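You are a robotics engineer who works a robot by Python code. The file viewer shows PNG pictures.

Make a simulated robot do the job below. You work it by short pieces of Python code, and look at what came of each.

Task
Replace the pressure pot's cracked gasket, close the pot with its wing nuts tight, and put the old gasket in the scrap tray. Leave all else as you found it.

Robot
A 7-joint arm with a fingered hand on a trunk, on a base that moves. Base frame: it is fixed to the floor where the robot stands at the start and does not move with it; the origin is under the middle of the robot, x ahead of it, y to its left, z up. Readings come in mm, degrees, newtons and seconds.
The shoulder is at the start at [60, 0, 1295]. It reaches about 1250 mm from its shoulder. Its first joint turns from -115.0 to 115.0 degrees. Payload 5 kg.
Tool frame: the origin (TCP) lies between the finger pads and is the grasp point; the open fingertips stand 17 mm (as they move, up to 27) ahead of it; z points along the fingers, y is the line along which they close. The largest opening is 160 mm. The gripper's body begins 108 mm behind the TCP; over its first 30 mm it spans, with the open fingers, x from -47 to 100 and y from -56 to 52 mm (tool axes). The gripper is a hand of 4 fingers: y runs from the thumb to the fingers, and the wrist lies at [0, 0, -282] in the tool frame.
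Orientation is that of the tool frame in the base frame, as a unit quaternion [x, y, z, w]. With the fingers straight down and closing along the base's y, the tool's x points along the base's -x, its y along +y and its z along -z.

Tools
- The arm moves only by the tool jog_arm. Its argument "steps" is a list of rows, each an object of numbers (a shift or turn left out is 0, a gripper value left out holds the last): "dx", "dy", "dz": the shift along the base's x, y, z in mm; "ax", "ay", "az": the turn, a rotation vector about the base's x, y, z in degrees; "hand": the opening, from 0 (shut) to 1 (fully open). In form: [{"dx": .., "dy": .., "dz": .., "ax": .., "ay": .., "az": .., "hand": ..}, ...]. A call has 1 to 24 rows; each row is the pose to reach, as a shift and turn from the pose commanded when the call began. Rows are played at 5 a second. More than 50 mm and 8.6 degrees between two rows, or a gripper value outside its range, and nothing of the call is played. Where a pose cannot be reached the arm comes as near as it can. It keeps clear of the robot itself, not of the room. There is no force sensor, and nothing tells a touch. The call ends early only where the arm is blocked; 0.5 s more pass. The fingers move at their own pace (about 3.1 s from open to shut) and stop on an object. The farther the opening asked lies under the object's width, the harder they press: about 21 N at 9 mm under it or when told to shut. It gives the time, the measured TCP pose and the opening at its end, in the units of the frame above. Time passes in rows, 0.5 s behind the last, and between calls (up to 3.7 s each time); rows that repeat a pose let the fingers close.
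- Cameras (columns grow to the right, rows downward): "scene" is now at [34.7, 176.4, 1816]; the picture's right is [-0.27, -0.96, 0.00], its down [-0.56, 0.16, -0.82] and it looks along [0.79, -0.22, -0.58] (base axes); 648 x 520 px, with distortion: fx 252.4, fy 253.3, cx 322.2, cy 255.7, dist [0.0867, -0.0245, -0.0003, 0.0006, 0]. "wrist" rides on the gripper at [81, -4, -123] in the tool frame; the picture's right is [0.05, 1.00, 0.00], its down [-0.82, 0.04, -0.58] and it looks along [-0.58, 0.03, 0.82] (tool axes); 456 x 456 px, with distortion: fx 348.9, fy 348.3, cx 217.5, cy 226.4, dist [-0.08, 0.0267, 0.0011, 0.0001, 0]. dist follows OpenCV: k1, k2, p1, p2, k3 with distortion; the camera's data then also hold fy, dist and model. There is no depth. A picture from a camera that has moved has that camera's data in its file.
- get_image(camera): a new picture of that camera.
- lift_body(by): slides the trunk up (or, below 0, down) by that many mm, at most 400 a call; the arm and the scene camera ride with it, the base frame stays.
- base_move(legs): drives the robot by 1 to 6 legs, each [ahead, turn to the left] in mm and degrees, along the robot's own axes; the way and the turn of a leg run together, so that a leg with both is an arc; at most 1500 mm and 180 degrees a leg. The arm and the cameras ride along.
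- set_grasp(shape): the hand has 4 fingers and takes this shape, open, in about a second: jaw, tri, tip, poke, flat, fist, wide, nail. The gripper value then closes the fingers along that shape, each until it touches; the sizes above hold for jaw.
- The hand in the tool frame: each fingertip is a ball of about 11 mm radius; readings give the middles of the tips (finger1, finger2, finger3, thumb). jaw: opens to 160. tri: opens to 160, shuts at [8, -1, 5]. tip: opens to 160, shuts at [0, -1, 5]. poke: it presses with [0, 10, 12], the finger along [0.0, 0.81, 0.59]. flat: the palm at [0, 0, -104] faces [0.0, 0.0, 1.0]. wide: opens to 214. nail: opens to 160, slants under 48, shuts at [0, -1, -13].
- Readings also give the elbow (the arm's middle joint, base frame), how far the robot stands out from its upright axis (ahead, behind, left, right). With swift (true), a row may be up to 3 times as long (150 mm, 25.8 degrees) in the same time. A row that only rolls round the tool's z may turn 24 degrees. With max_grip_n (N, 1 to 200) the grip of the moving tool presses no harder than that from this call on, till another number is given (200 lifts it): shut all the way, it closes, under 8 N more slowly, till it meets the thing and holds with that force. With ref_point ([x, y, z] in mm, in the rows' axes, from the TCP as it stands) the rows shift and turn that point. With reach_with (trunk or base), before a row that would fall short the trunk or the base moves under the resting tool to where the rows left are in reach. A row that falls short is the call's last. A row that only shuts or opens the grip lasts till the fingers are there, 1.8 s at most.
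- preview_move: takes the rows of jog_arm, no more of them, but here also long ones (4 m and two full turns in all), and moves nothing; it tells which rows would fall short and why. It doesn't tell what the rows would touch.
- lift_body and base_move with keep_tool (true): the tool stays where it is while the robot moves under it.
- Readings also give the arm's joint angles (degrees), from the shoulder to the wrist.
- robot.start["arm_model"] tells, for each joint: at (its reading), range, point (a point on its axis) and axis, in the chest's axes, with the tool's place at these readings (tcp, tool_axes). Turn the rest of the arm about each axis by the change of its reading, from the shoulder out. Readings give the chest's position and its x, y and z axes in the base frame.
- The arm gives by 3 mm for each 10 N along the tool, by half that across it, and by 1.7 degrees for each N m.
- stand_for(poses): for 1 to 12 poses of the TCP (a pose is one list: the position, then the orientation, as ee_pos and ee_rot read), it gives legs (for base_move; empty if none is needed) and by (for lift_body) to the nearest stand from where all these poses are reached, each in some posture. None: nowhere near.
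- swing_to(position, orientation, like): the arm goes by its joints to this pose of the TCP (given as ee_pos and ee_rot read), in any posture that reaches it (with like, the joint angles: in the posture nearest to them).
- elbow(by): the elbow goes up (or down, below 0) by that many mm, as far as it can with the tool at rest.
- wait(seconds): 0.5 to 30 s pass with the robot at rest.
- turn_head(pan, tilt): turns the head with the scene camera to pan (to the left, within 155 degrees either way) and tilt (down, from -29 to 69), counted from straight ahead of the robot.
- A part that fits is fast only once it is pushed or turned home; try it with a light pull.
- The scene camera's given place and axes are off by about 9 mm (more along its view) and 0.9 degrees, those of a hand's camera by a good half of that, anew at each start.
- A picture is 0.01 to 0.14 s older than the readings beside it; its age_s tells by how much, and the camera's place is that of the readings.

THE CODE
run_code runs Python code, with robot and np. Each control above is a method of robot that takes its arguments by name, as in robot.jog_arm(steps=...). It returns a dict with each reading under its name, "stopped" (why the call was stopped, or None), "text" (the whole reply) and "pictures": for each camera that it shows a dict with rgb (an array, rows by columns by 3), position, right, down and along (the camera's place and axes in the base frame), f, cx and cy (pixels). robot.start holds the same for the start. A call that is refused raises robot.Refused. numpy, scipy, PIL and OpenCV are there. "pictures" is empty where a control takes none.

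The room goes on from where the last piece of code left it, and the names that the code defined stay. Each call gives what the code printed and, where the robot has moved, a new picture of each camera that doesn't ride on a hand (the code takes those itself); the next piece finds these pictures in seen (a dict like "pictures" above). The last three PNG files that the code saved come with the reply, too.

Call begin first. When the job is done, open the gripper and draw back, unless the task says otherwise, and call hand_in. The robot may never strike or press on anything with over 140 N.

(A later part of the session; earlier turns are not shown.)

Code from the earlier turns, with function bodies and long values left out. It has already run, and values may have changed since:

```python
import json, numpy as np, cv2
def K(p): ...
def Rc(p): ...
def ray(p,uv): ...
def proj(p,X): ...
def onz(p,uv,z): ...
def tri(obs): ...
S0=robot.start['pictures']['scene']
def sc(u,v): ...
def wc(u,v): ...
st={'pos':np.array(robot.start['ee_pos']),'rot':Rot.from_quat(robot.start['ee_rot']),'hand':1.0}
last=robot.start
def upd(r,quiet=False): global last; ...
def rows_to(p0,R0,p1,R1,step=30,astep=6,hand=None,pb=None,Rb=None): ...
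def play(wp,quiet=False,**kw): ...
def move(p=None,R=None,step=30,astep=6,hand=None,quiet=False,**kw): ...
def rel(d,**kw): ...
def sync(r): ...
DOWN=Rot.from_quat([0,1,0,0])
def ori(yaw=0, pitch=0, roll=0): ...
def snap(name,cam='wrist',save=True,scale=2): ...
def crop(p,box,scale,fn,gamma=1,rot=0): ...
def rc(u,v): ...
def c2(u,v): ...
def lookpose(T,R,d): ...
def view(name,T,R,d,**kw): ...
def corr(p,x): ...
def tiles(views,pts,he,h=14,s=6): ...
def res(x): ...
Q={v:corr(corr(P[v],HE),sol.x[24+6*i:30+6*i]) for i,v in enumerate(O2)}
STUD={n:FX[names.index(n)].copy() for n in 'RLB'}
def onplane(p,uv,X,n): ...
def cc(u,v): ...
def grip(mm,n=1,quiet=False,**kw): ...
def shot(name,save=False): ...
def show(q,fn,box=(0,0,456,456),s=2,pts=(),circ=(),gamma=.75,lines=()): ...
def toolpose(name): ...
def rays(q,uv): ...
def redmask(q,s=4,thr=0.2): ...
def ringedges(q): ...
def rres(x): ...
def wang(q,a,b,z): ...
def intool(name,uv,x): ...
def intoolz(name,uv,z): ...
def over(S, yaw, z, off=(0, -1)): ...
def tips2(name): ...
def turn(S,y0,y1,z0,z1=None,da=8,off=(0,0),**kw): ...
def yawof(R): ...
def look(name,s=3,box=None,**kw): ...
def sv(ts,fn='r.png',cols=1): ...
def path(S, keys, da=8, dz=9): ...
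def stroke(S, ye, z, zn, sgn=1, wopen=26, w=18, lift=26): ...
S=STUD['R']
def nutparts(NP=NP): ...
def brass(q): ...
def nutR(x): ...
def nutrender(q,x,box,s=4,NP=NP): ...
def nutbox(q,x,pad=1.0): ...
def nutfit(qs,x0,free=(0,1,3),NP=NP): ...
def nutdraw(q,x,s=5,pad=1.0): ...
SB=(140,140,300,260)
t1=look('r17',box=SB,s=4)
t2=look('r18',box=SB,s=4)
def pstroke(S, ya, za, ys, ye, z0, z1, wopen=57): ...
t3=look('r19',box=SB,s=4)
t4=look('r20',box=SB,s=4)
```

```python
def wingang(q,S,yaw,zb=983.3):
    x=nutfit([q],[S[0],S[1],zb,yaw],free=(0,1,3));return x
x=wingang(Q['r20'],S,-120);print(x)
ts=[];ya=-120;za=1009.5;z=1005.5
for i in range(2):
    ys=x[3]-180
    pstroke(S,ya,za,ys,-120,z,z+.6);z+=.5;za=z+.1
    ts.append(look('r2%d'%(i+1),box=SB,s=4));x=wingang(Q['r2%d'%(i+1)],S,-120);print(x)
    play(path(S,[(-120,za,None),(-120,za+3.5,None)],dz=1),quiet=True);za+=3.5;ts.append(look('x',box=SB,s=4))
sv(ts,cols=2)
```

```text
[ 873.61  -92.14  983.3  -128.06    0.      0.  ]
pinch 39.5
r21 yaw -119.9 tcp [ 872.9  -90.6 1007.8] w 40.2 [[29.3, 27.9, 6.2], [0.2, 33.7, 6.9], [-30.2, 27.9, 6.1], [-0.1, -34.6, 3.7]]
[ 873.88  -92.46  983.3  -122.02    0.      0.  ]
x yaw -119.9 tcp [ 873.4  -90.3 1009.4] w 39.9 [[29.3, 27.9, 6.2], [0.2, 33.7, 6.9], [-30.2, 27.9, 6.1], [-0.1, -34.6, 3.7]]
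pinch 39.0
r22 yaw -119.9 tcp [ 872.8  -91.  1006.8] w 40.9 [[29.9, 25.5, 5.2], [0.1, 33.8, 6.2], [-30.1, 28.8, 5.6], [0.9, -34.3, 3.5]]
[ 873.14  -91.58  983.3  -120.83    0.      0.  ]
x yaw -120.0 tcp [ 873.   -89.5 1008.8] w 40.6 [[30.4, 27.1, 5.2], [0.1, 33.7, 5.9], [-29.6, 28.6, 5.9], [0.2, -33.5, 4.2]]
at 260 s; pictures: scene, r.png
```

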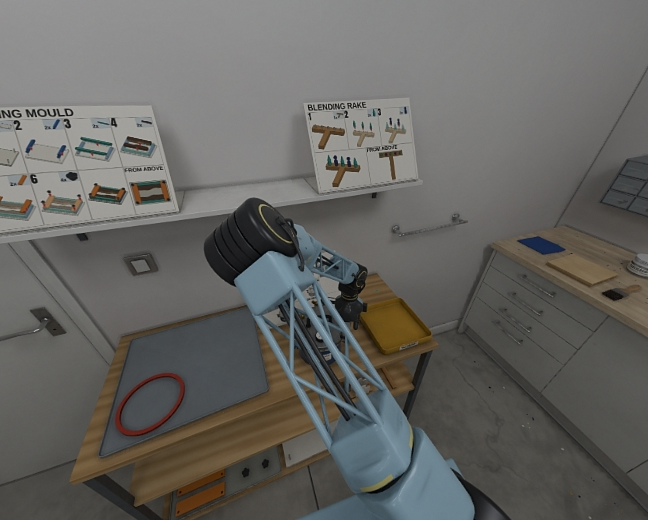

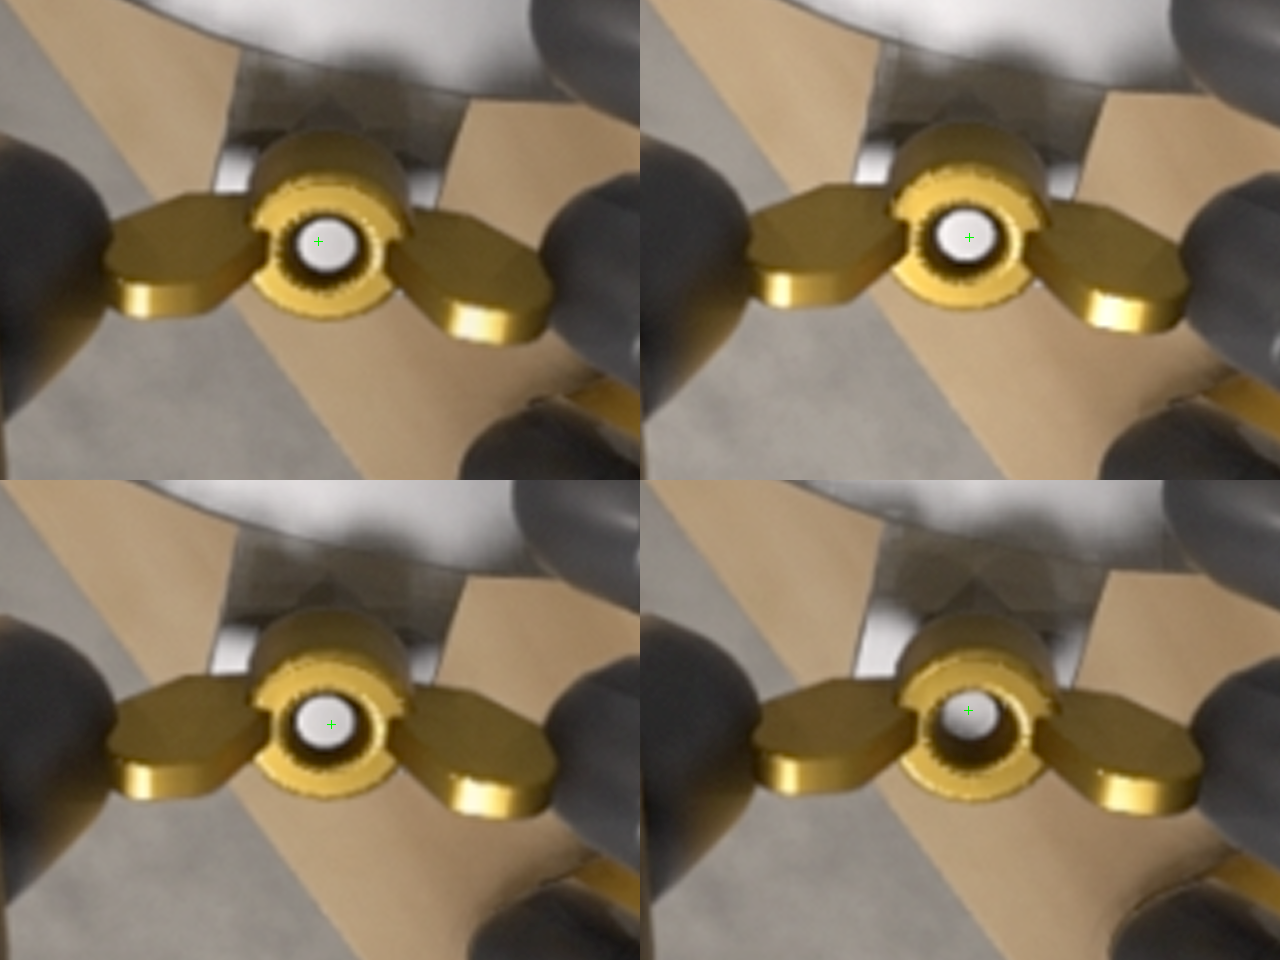

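```python
play(path(S,[(-120,za,None),(-120,za+8,None)],dz=1),quiet=True);t1=look('r23',box=SB,s=4)
play(path(S,[(-120,za+8,None),(-120,za+25,None)],dz=2),quiet=True);t2=look('r24',box=SB,s=4)
sv([t1,t2],cols=2)
```

```text
r23 yaw -120.0 tcp [ 872.2  -89.6 1018.1] w 40.2 [[30.4, 27.1, 5.2], [0.1, 33.7, 5.9], [-29.6, 28.6, 5.9], [-0.2, -32.6, 4.7]]
r24 yaw -120.0 tcp [ 873.1  -90.  1034.7] w 40.2 [[30.4, 27.1, 5.2], [0.1, 33.7, 5.9], [-29.6, 28.6, 5.9], [-0.2, -32.6, 4.7]]
at 265 s; pictures: scene, r.png
```

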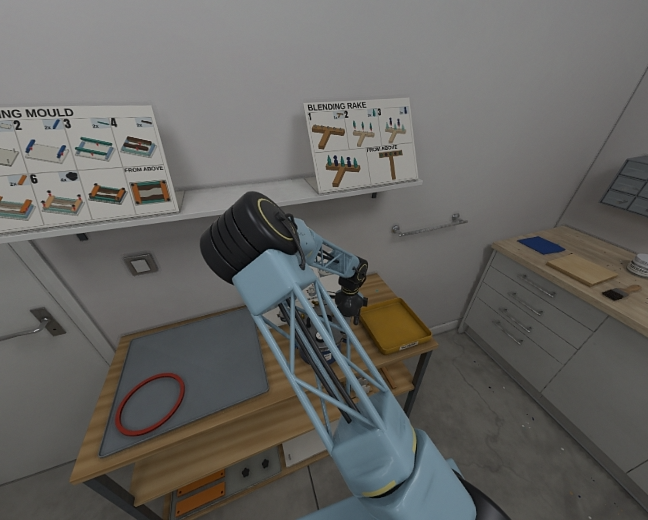

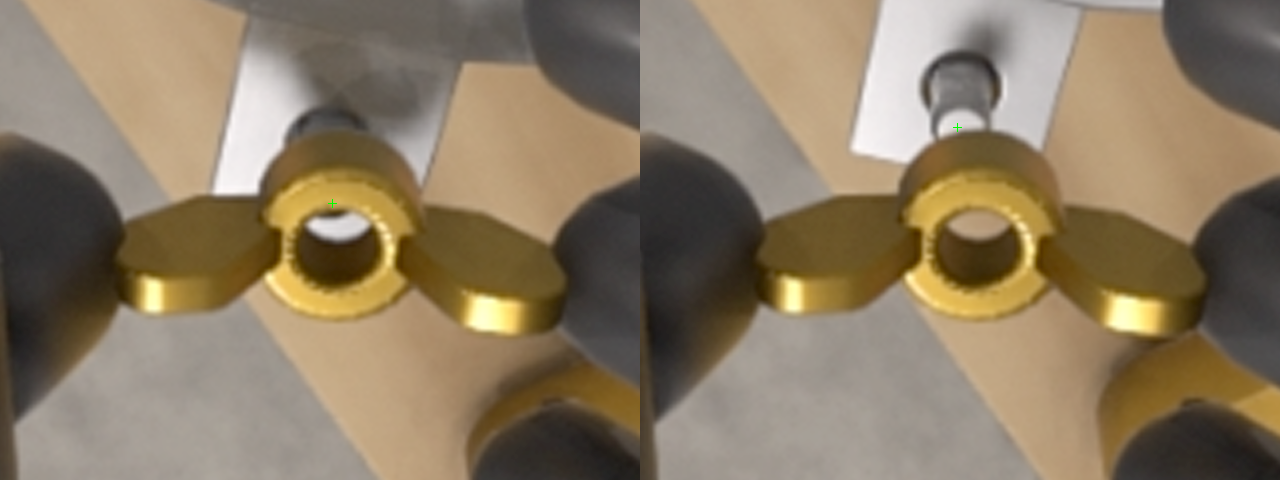

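```python
NS={'R':np.array([852,440.,845]),'L':np.array([858,370.,845]),'B':np.array([865,300.,845])}
def inhand(name,free=(0,1,2,3,4,5)):
    # nut pose relative to the tool (as if the tool stood at the origin with yaw 0)
    tp,tR=toolpose(name);q=dict(Q[name]);T=DOWN*tR.inv()
    q['position']=T.apply(q['position']-tp)
    for k in('right','down','along'): q[k]=T.apply(q[k])
    return q
q=inhand('r24');x=nutfit([q],[0,0,-22,0],free=(0,1,3,4,5));print(x)
play(path(S,[(-120,za+25,None),(-120,1085,None)],dz=10),quiet=True)
move([850,200,1085],ori(-100),step=25,quiet=True)
move(*over(NS['R'],-100,960,(0,0)),step=25,quiet=True)
move(*over(NS['R'],-100,878,(0,0)),step=12,quiet=True)
t1=look('p1',box=SB,s=4)
move(*over(NS['R'],-100,868,(0,0)),step=2,quiet=True)
t2=look('p2',box=SB,s=4)
sv([t1,t2],cols=2)
```

```text
[  2.26   2.21 -22.    -3.4   -0.22  -3.23]
p1 yaw -99.8 tcp [850.5 441.8 876.6] w 40.1 [[30.4, 27.1, 5.2], [0.1, 33.7, 5.9], [-29.6, 28.6, 5.9], [-0.2, -32.6, 4.7]]
p2 yaw -99.8 tcp [852.  441.1 867.2] w 40.1 [[30.4, 27.1, 5.2], [0.1, 33.7, 5.9], [-29.6, 28.6, 5.9], [-0.2, -32.6, 4.7]]
at 276 s; pictures: scene, r.png
```

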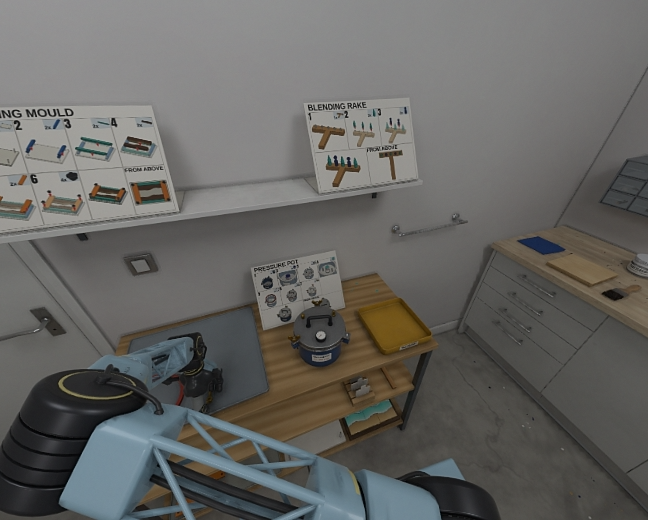

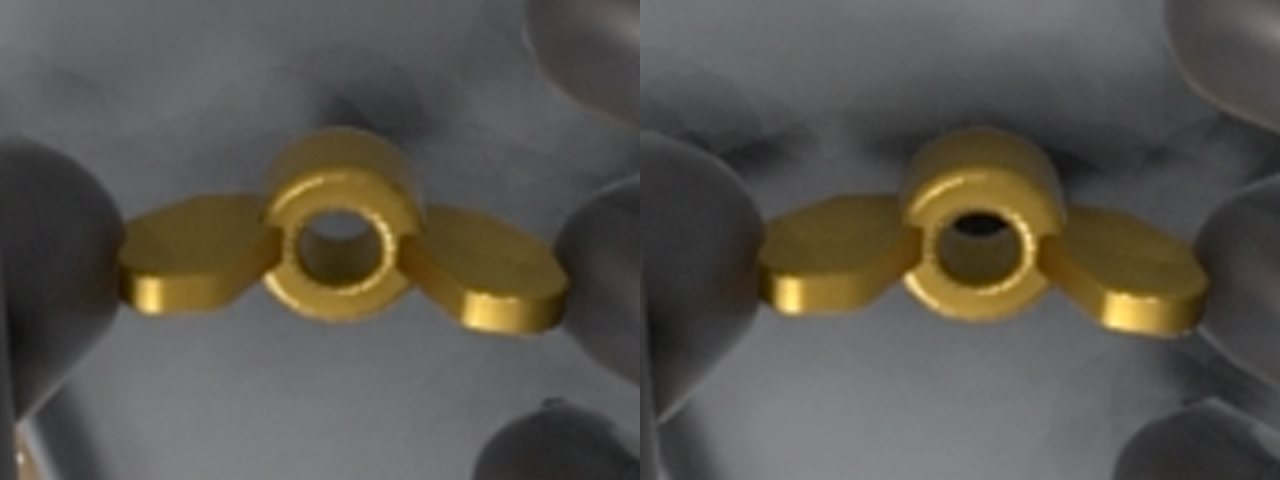

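```python
move(*over(NS['R'],-100,865.5,(0,0)),step=1,quiet=True)
t1=look('p3',box=SB,s=4)
grip(46,1);grip(60,2)
t2=look('p4',box=SB,s=4)
move(*over(NS['R'],-100,900,(0,0)),step=8,quiet=True)
q=shot('p5');x=nutfit([Q['p4'],Q['p5']],[852,440,845,-100],free=(0,1,3));print(x);print(last['elbow'],last['joint angles'])
sv([t1,t2,cv2.resize(nutdraw(q,x),(640,480))],cols=2)
```

```text
p3 yaw -99.8 tcp [850.6 439.9 865.2] w 40.1 [[30.4, 27.1, 5.2], [0.1, 33.7, 5.9], [-29.6, 28.6, 5.9], [-0.2, -32.6, 4.7]]
ask 46 w 44.9 [[29.9, 31.8, 5.5], [0.6, 35.9, 7.2], [-30.4, 32.4, 5.6], [-0.2, -34.7, 5.3]] [850.7, 439.9, 865.4] None
ask 60 w 61.8 [[30.0, 40.3, 6.2], [0.4, 40.7, 7.5], [-30.0, 39.6, 6.8], [-0.1, -45.1, 3.2]] [851.5, 440.2, 866.2] None
p4 yaw -99.8 tcp [851.4 440.2 866.4] w 61.4 [[30.0, 40.3, 6.2], [0.4, 40.7, 7.5], [-30.0, 39.6, 6.8], [-0.3, -44.3, 4.3]]
[ 844.99  442.53  845.   -100.19    0.      0.  ]
[493.1, 419.8, 1472.1] [-68.3, 65.8, -45.0, 93.1, 60.1, 48.3, 6.5]
at 282 s; pictures: scene, r.png
```

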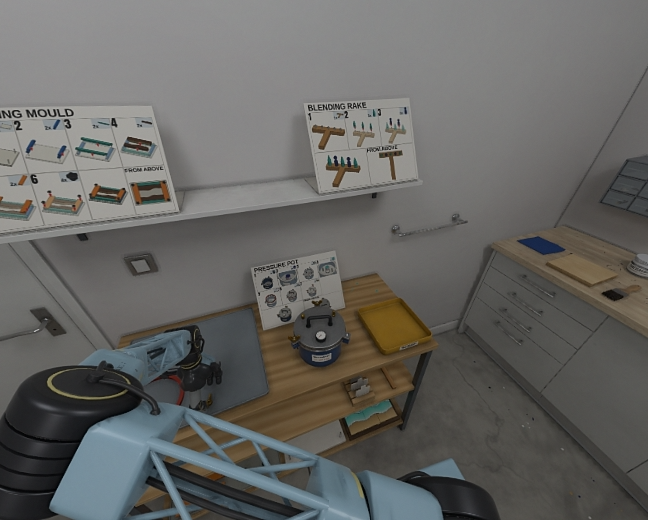

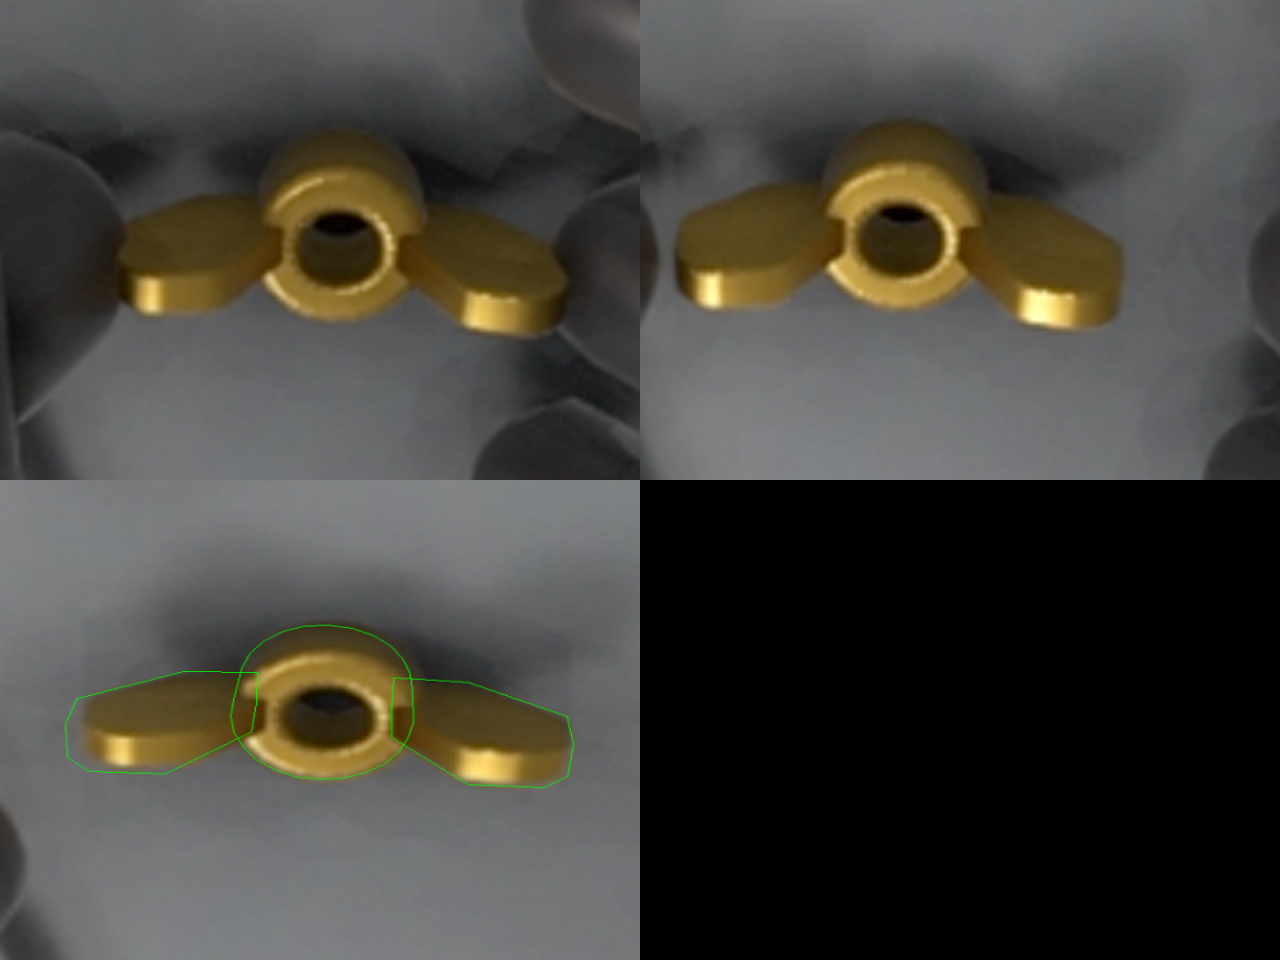

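```python
NS['R']=np.array([x[0],x[1],845.]);NY={'R':x[3]}
S=STUD['L']
move([852,420,1080],ori(-100),step=25,quiet=True)
move(*over(S,-63,1080,(0,0)),step=25,hand=28/160,quiet=True)
def preview(wp):
    rows=[]
    for p,R,h in wp:
        d=p-st['pos'];a=np.degrees((R*st['rot'].inv()).as_rotvec());rows.append(dict(dx=d[0],dy=d[1],dz=d[2],ax=a[0],ay=a[1],az=a[2]))
    print(robot.preview_move(steps=rows)['text'])
preview(path(S,[(-63,1080,None),(-63,1003,None),(80,1003,None)],da=20,dz=40))
move(*over(S,-63,1035,(0,0)),step=15);t1=look('l1')
move(*over(S,-63,1003,(0,0)),step=8);grip(18,3);t2=look('l2');sv([t1,t2])
```

```text
every row is in reach
fingertips at the last pose, as now bent (base frame): [[882.0, 87.0, 997.0], [887.0, 117.0, 996.0], [891.0, 146.0, 997.0], [937.0, 108.0, 999.0]]
t 288.5 pos [911.9, 113.3, 1034.6] rot [0.523, 0.852, 0.0, -0.001] w 27.7 stop None q [-44.2, 46.3, -45.1, 108.2, 46.0, 45.6, -53.7]
l1 yaw -63.1 tcp [ 912.3  113.2 1034.5] w 27.7 [[30.5, 24.4, 6.4], [0.0, 24.0, 7.1], [-29.9, 25.1, 6.2], [-0.5, -27.9, 4.2]]
t 290.1 pos [911.3, 113.1, 1002.5] rot [0.523, 0.852, 0.0, 0.0] w 27.7 stop None q [-42.4, 48.3, -42.3, 108.5, 47.9, 42.8, -55.1]
ask 18 w 19.5 [[30.1, 20.6, 6.0], [0.1, 20.0, 5.6], [-29.6, 20.1, 6.0], [0.5, -22.3, 3.5]] [911.2, 113.2, 1003.0] None
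l2 yaw -63.1 tcp [ 911.2  113.2 1003. ] w 19.5 [[30.1, 20.6, 6.0], [0.1, 20.0, 5.6], [-29.6, 20.1, 6.0], [0.5, -22.3, 3.5]]
at 292 s; pictures: scene, r.png
```

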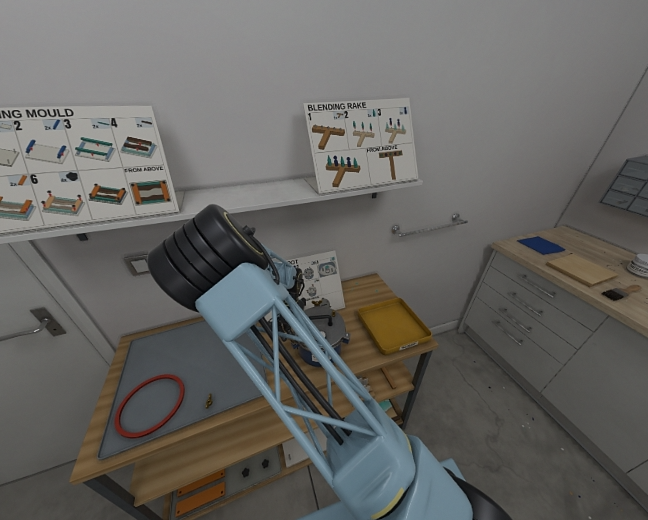

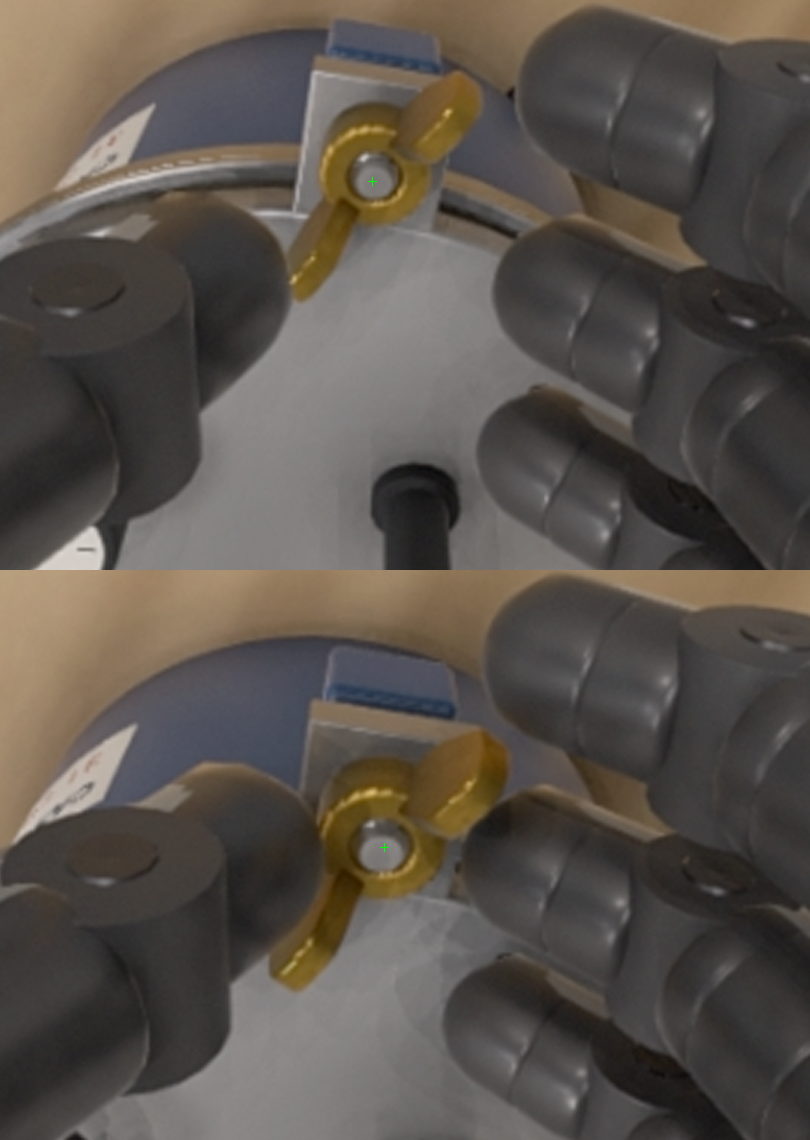

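```python
turn(S,-63,-30,1003,da=3,quiet=True);t1=look('l3')
turn(S,-30,60,1003,1003.3,da=6);t2=look('l4');sv([t1,t2])
```

```text
l3 yaw -30.5 tcp [ 911.4  113.4 1003.2] w 17.8 [[30.1, 20.6, 6.0], [0.1, 20.0, 5.6], [-29.6, 20.1, 6.0], [-0.1, -21.9, 4.6]]
t 298.5 pos [912.2, 112.8, 1002.9] rot [-0.499, 0.867, -0.002, 0.0] w 19.4 stop None q [-21.5, 40.3, -14.0, 108.7, 16.4, 32.8, -153.3]
l4 yaw 59.7 tcp [ 912.2  112.6 1002.9] w 18.5 [[30.1, 20.6, 6.0], [-0.7, 20.0, 7.4], [-29.6, 20.1, 6.0], [0.0, -22.7, 3.3]]
at 299 s; pictures: scene, r.png
```

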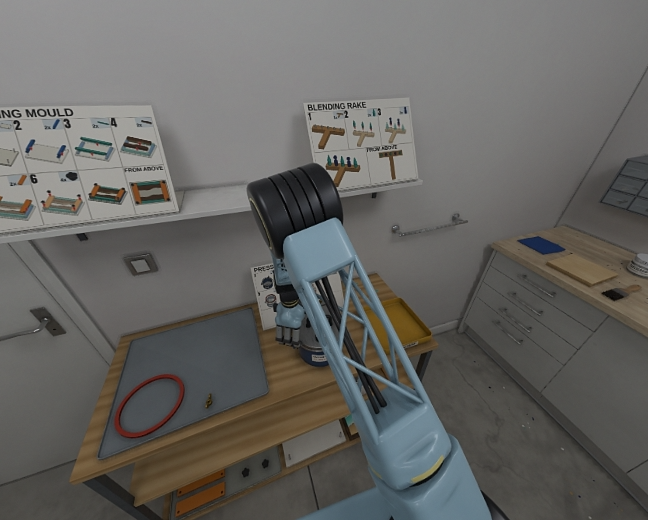

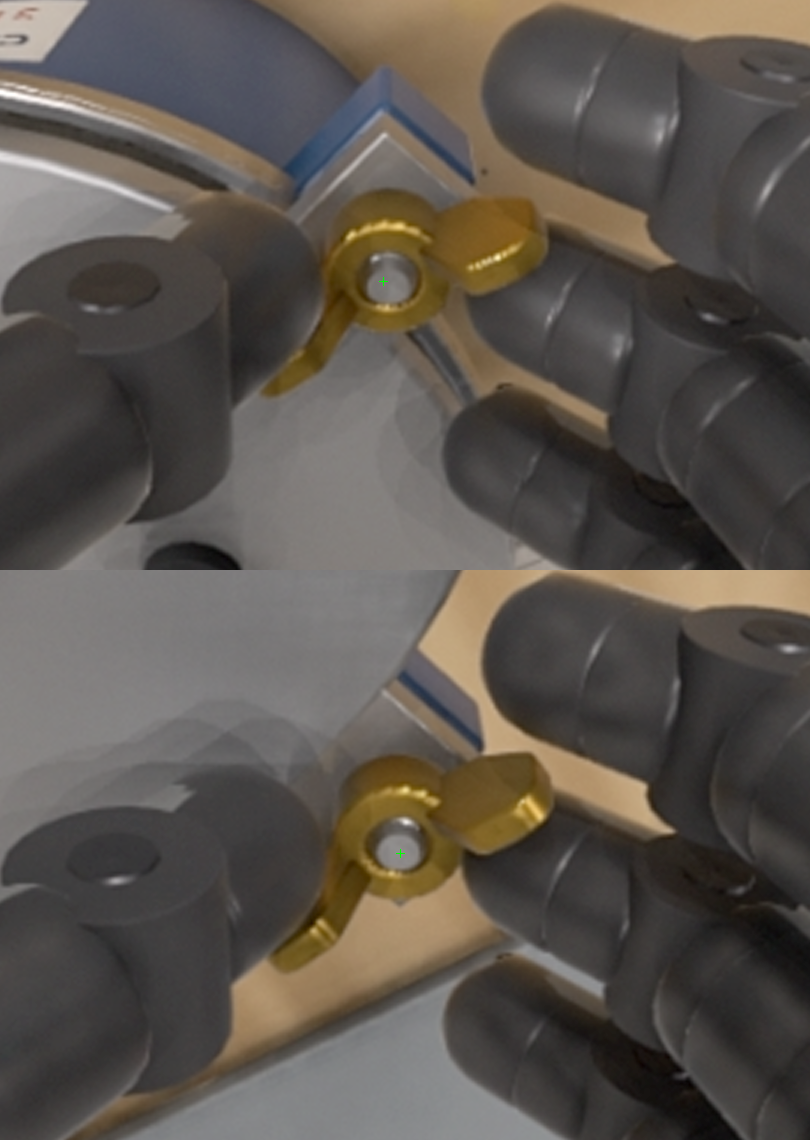

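```python
ts=[];z=1003.3
for i in range(5):
    stroke(S,60,z,z+.4);z+=.4;ts.append(look('l%d'%(5+i),box=(140,130,300,260),s=3))
sv(ts,cols=3);print(last['joint angles'])
```

```text
l5 yaw 60.1 tcp [ 911.2  112.8 1003.7] w 15.8 [[29.9, 20.4, 6.6], [-0.1, 20.6, 7.0], [-30.5, 20.1, 7.2], [0.1, -20.7, 4.6]]
l6 yaw 60.2 tcp [ 911.1  112.9 1004.7] w 18.3 [[29.7, 18.8, 5.5], [-0.1, 20.3, 6.2], [-29.9, 18.0, 6.1], [0.0, -22.0, 3.8]]
l7 yaw 59.8 tcp [ 911.5  112.2 1004.3] w 17.6 [[29.8, 19.9, 5.6], [0.2, 19.0, 6.6], [-29.5, 19.2, 5.8], [0.4, -21.8, 3.9]]
l8 yaw 60.0 tcp [ 911.6  113.4 1004.3] w 17.9 [[29.6, 19.5, 5.5], [1.1, 20.1, 6.8], [-29.8, 20.1, 6.0], [0.3, -21.4, 3.6]]
l9 yaw 60.1 tcp [ 910.7  110.7 1004.6] w 17.9 [[29.9, 18.7, 5.6], [0.2, 20.3, 6.9], [-30.8, 18.9, 5.3], [-0.1, -21.9, 4.0]]
[-23.8, 40.5, -16.9, 108.5, 19.4, 33.9, -155.9]
at 378 s; pictures: scene, r.png
```

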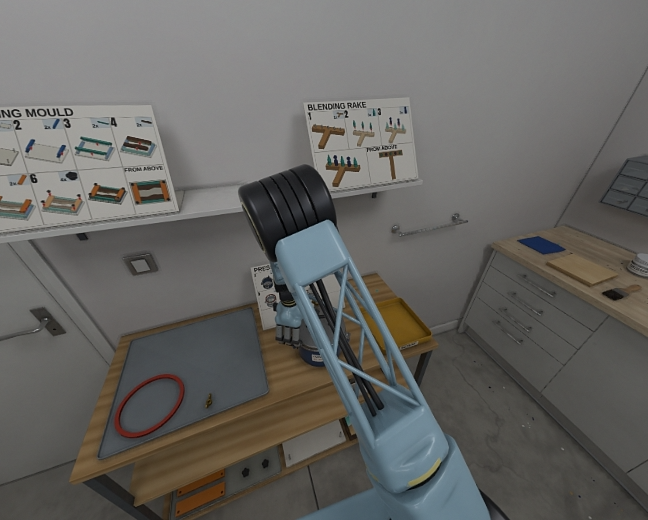

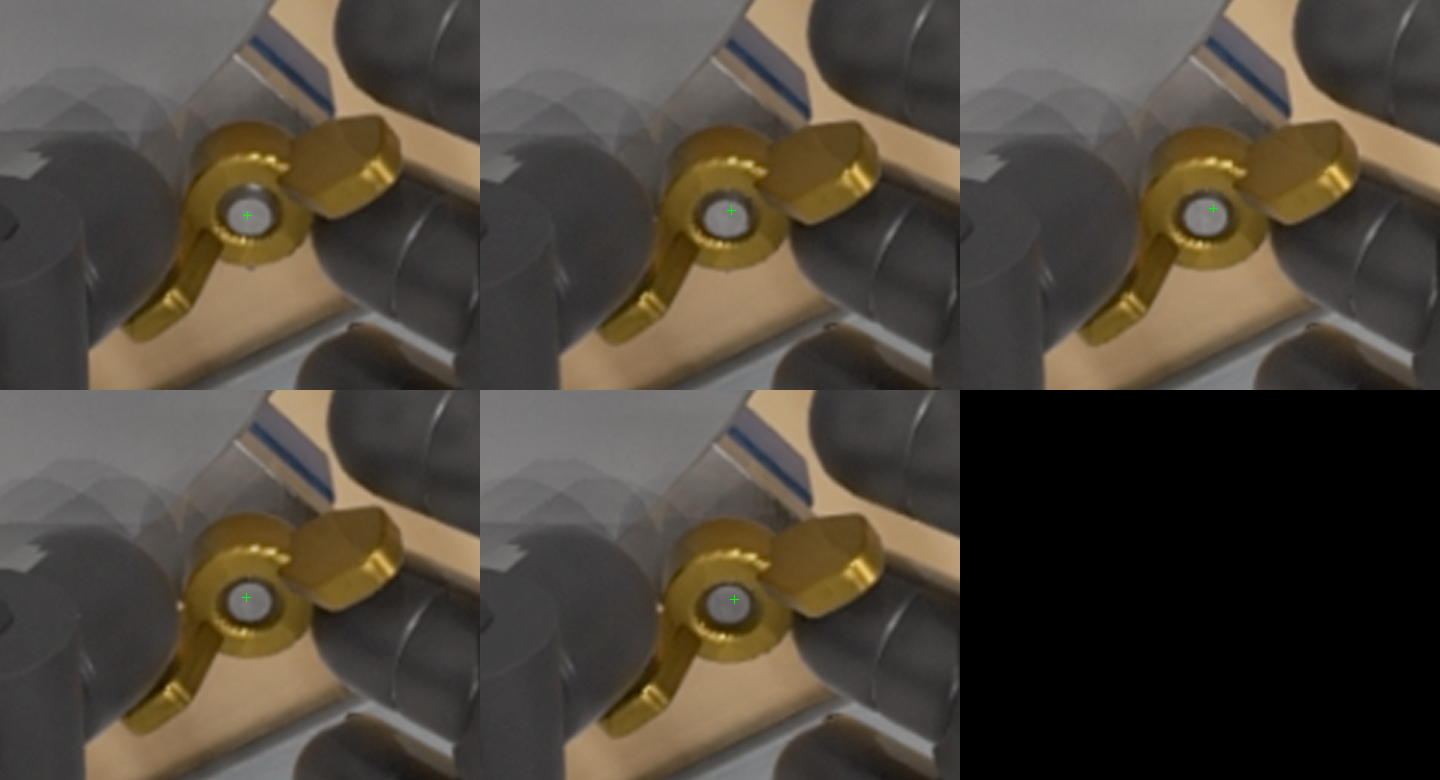

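```python
def unfork(S,ye,z,ynext,sgn=1):
    play(path(S,[(ye,z,None),(ye-sgn*16,z,26),(ye-sgn*16,z,None),(ye-sgn*16,1036,None),(ynext,1036,57),(ynext,1036,None)]),quiet=True)
unfork(S,60,z,-80)
q=shot('l10');x=wingang(q,S,-80,985);print(x);t0=cv2.resize(nutdraw(q,x),(640,480))
ys=x[3]
play(path(S,[(-80,1036,None),(ys,1006,None),(ys,1006,None)]),quiet=True)
grip(50,1);grip(38,3);t1=look('l11',box=SB,s=4)
turn(S,ys,60,1006,1007,da=6,quiet=True);t2=look('l12',box=SB,s=4)
play(path(S,[(60,1007,None),(60,1011,None)],dz=1),quiet=True);t3=look('l13',box=SB,s=4)
sv([t0,t1,t2,t3],cols=2)
```

```text
[910.84 112.36 985.   -79.69   0.     0.  ]
ask 50 w 48.3 [[30.1, 35.3, 7.4], [0.2, 35.3, 6.3], [-29.5, 35.4, 6.2], [0.2, -36.8, 4.4]] [910.8, 113.1, 1004.2] None
ask 38 w 40.6 [[30.4, 26.5, 4.9], [0.1, 33.2, 6.6], [-30.2, 26.4, 5.0], [-0.4, -32.5, 4.5]] [908.6, 112.0, 1005.7] None
l11 yaw -79.9 tcp [ 909.1  112.1 1006. ] w 41.3 [[30.3, 28.2, 5.1], [0.1, 33.2, 6.6], [-30.1, 27.6, 5.1], [0.0, -34.0, 3.9]]
l12 yaw 59.8 tcp [ 910.2  112.3 1005.9] w 40.7 [[30.3, 28.2, 5.1], [0.4, 33.1, 6.9], [-30.1, 27.8, 6.0], [0.0, -33.9, 3.5]]
l13 yaw 59.8 tcp [ 911.6  112.8 1009.9] w 41.3 [[30.0, 28.6, 6.1], [-0.3, 34.3, 6.8], [-30.1, 27.8, 6.0], [0.0, -33.9, 3.5]]
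at 395 s; pictures: scene, r.png
```

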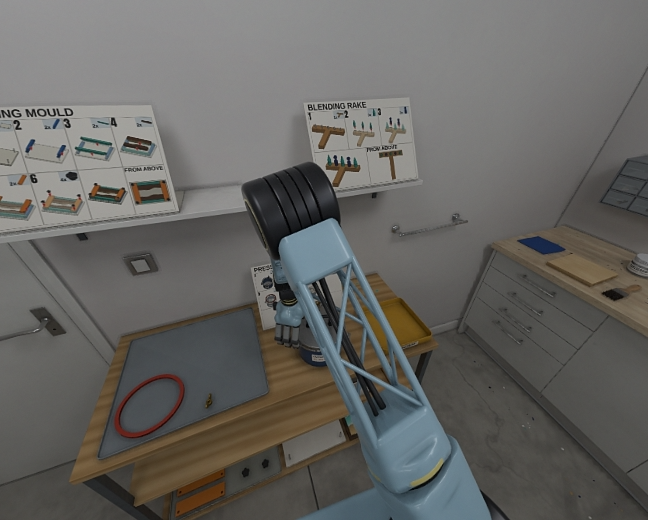

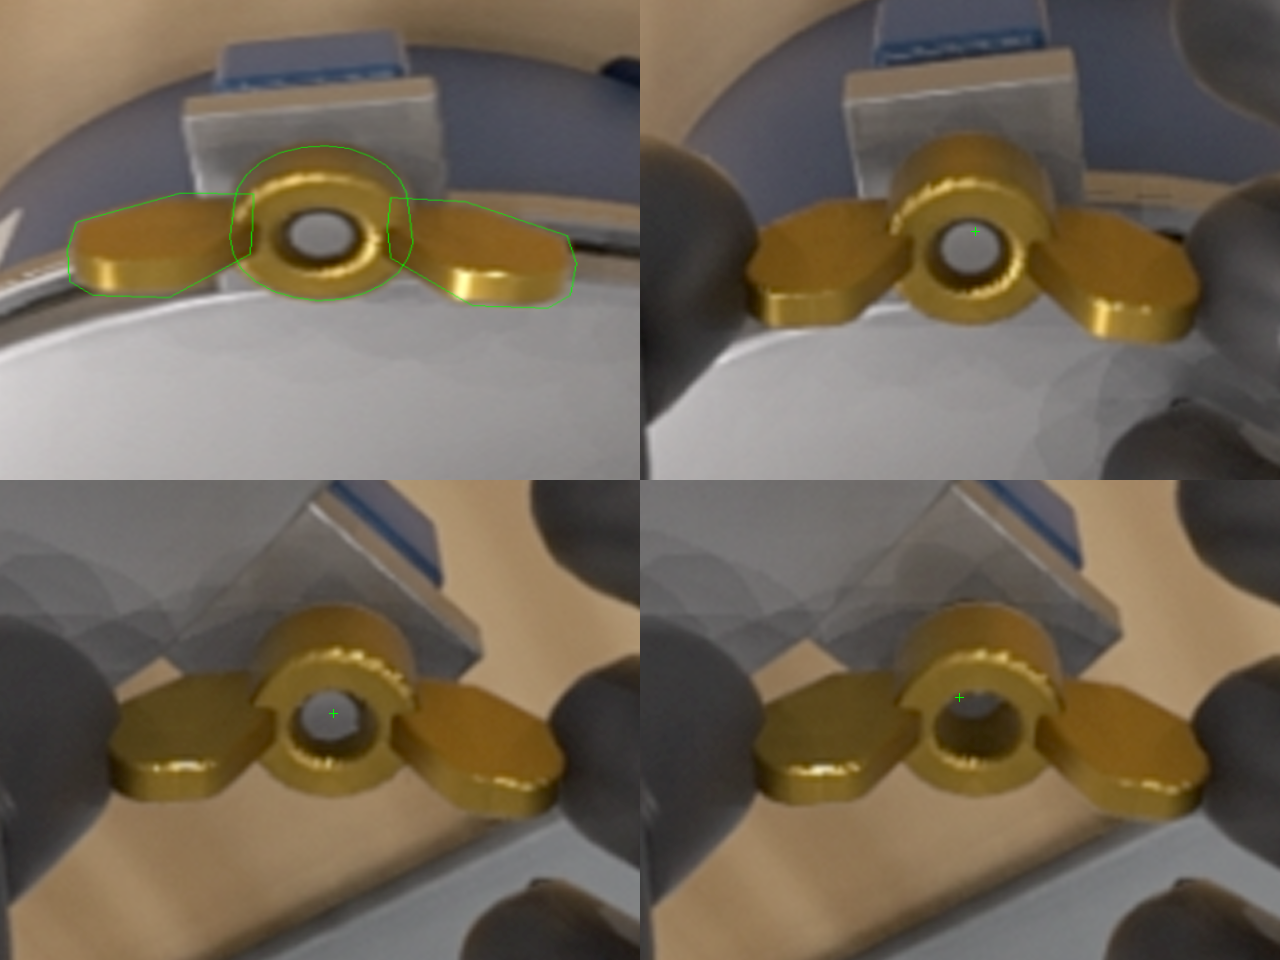

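```python
play(path(S,[(60,1011,None),(60,1022,None)],dz=1.2)+path(S,[(60,1022,None),(60,1080,None)],dz=8),quiet=True);t0=look('l14',box=SB,s=4)
def putnut(k):
    move(*over(NS[k],-10,1060,(0,0)),step=25,quiet=True)
    move(*over(NS[k],-100,960,(0,0)),step=25,quiet=True)
    move(*over(NS[k],-100,876,(0,0)),step=12,quiet=True)
    move(*over(NS[k],-100,865.5,(0,0)),step=2,quiet=True)
    t1=look('p3',box=SB,s=4)
    for w in(42,46,50,54,60): grip(w,1,quiet=True)
    t2=look('p4',box=SB,s=4)
    move(*over(NS[k],-100,900,(0,0)),step=8,quiet=True)
    q=shot('p5');x=nutfit([Q['p4'],Q['p5']],[*NS[k],-100],free=(0,1,3));print(x)
    NS[k]=np.array([x[0],x[1],845.]);NY[k]=x[3]
    return [t1,t2,cv2.resize(nutdraw(q,x),(640,480))]
sv([t0]+putnut('L'),cols=2)
```

```text
l14 yaw 59.8 tcp [ 911.8  111.9 1079.3] w 40.7 [[30.7, 28.6, 5.1], [0.2, 34.1, 5.2], [-30.1, 27.8, 6.0], [0.0, -33.9, 3.5]]
p3 yaw -99.7 tcp [857.4 370.4 864.8] w 40.4 [[30.7, 28.6, 5.1], [0.2, 34.1, 5.2], [-30.1, 27.8, 6.0], [0.0, -33.9, 3.5]]
p4 yaw -99.7 tcp [857.4 370.3 865. ] w 59.0 [[30.1, 40.4, 5.5], [-0.1, 39.6, 6.0], [-29.5, 39.9, 5.6], [-0.1, -42.2, 3.9]]
[ 859.2   372.47  845.   -100.55    0.      0.  ]
at 415 s; pictures: scene, r.png
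```

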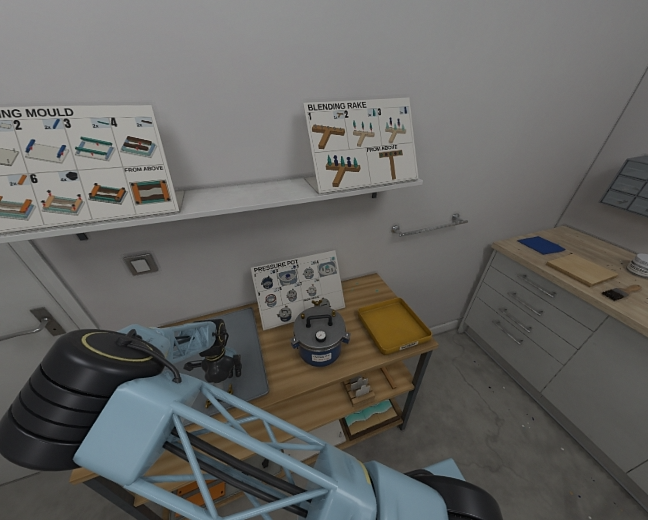

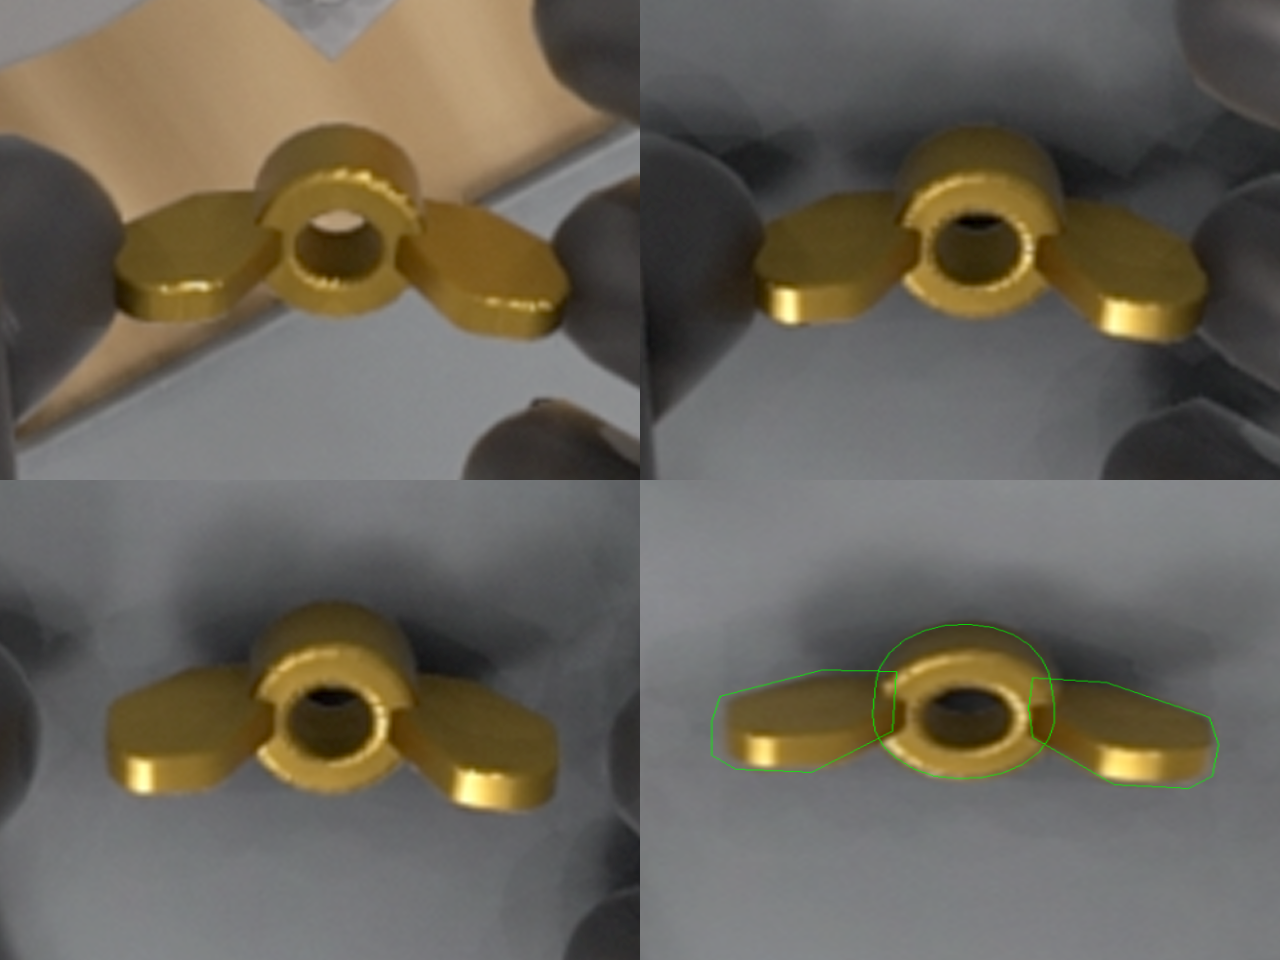

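```python
S1=seen['scene']
print(tri([(S0,(394,168)),(S1,(422,183))]),tri([(S0,(190,187)),(S1,(179,212))]),tri([(S0,(306,175)),(S1,(318,193))]))
S=STUD['B']
move([880,330,1050],ori(-80),step=25,quiet=True)
move([1050,170,1050],ori(-63),step=25,hand=28/160,quiet=True)
print(last['elbow'],last['joint angles'])
preview([over(S,-63,1040,(0,0))+(None,)]+path(S,[(-63,1040,None),(-63,1003,None),(60,1003,None),(-160,1003,None)],da=25,dz=40))
move(*over(S,-63,1040,(0,0)),step=20);t1=look('k1');sv([t1]);print(last['elbow'])
```

```text
(array([1123.37, -486.15, 1455.05]), [2.5, 2.5]) (array([1122.43,  407.12, 1448.96]), [0.4, 0.4]) (array([1197.41,  -75.2 , 1435.94]), [0.4, 0.4])
[646.8, 249.1, 1544.9] [-39.3, 56.4, -44.2, 82.5, 42.6, 58.7, -41.8]
every row is in reach
fingertips at the last pose, as now bent (base frame): [[1105.0, -34.0, 997.0], [1077.0, -44.0, 997.0], [1048.0, -54.0, 997.0], [1059.0, 4.0, 999.0]]
t 422.1 pos [1067.4, -21.8, 1038.4] rot [0.523, 0.852, -0.001, 0.002] w 28.7 stop None q [-24.9, 57.2, -43.9, 82.6, 43.3, 57.8, -56.4]
k1 yaw -63.1 tcp [1067.5  -20.8 1039.1] w 28.7 [[29.6, 24.0, 5.7], [0.1, 23.5, 6.5], [-29.8, 24.4, 5.9], [0.1, -27.0, 4.6]]
[699.2, 151.9, 1540.1]
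at 423 s; pictures: scene, r.png
```

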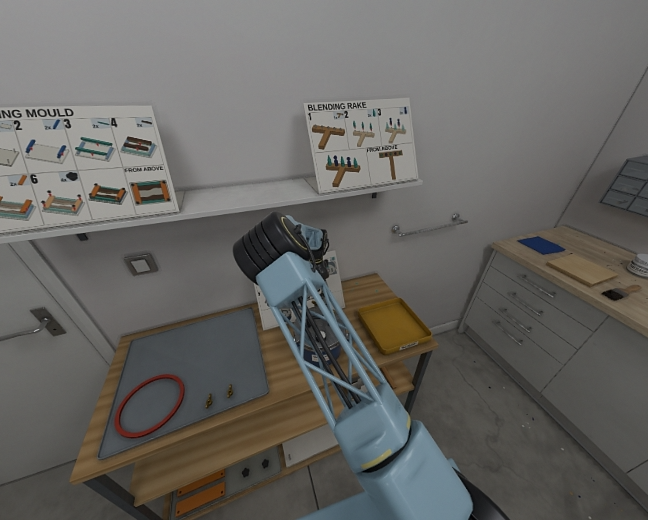

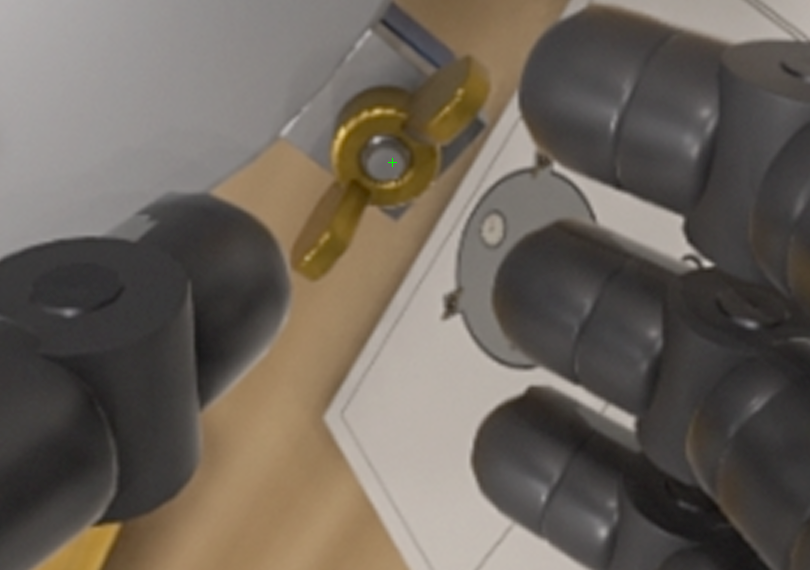

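```python
move(*over(S,-63,1003.5,(0,0)),step=8,quiet=True);grip(18,3);t0=look('k2',box=(140,130,300,260))
turn(S,-63,-30,1003.5,da=3,quiet=True);t1=look('k3',box=(140,130,300,260))
turn(S,-30,40,1003.5,1003.7,da=6);t2=look('k4',box=(140,130,300,260));sv([t0,t1,t2],cols=3)
```

```text
ask 18 w 18.1 [[30.1, 18.6, 6.0], [-0.7, 20.1, 6.0], [-30.4, 19.1, 5.8], [0.2, -23.0, 4.8]] [1068.1, -19.9, 1002.4] None
k2 yaw -63.1 tcp [1067.9  -20.1 1002.4] w 17.7 [[30.1, 18.6, 6.0], [-0.7, 20.1, 6.0], [-30.4, 19.5, 5.2], [0.2, -23.0, 4.8]]
k3 yaw -30.4 tcp [1067.3  -20.  1003.6] w 18.3 [[30.1, 18.6, 6.0], [0.3, 20.1, 5.6], [-30.4, 19.5, 5.2], [0.4, -22.0, 3.6]]
t 432.2 pos [1067.9, -21.9, 1005.4] rot [-0.341, 0.94, -0.003, 0.0] w 16.9 stop None q [-12.1, 53.1, -21.2, 82.8, 22.5, 48.2, -146.7]
k4 yaw 39.9 tcp [1067.9  -21.8 1005.3] w 17.2 [[30.1, 18.6, 6.0], [0.3, 20.1, 5.6], [-30.4, 19.5, 5.2], [0.4, -22.0, 3.6]]
at 433 s; pictures: scene, r.png
```

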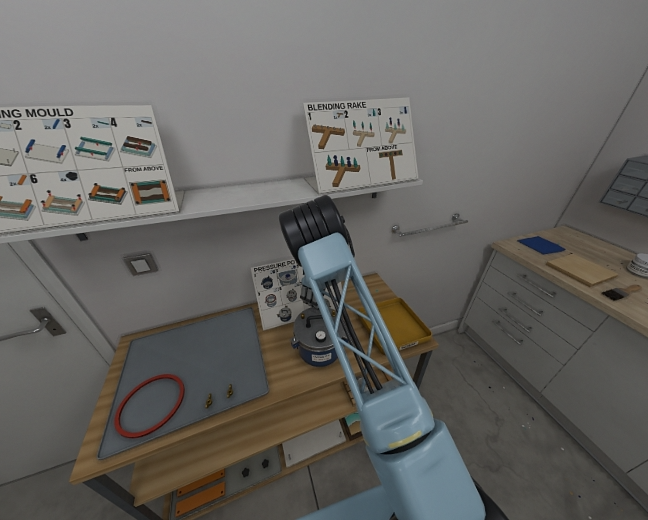

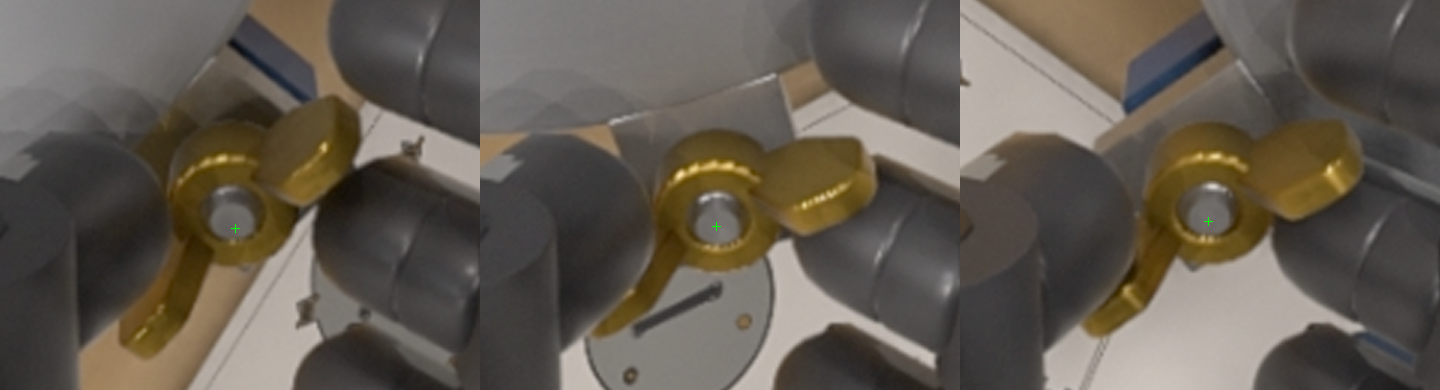

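```python
ts=[];z=1003.7
for i in range(5):
    stroke(S,40,z,z+.4);z+=.4;ts.append(look('k%d'%(5+i),box=(140,130,300,260),s=3))
unfork(S,40,z,-100)
q=shot('k10');x=wingang(q,S,-100,985);print(x);ts.append(cv2.resize(nutdraw(q,x),(480,390)))
sv(ts,cols=3)
```

```text
k5 yaw 39.9 tcp [1068.7  -22.1 1004.1] w 19.5 [[30.2, 20.4, 6.0], [0.2, 20.2, 5.6], [-29.4, 19.4, 6.5], [-0.6, -22.4, 3.7]]
k6 yaw 39.8 tcp [1068.7  -22.2 1003.3] w 19.0 [[30.4, 19.1, 7.3], [-0.8, 19.8, 6.5], [-29.8, 19.8, 5.8], [0.4, -21.6, 4.0]]
k7 yaw 40.1 tcp [1067.8  -21.4 1004.7] w 19.4 [[30.0, 20.3, 6.3], [0.2, 19.8, 6.3], [-29.2, 18.3, 6.1], [-0.3, -21.9, 3.9]]
k8 yaw 39.7 tcp [1067.7  -22.1 1003.9] w 18.3 [[30.7, 18.6, 5.2], [0.1, 19.9, 6.5], [-30.5, 19.6, 5.2], [0.6, -21.9, 4.6]]
k9 yaw 40.1 tcp [1068.7  -21.8 1004.8] w 18.3 [[29.3, 18.8, 5.2], [0.3, 20.7, 4.8], [-30.1, 19.5, 7.2], [0.8, -22.0, 4.8]]
[1068.05  -22.23  985.    -99.65    0.      0.  ]
at 517 s; pictures: scene, r.png
```

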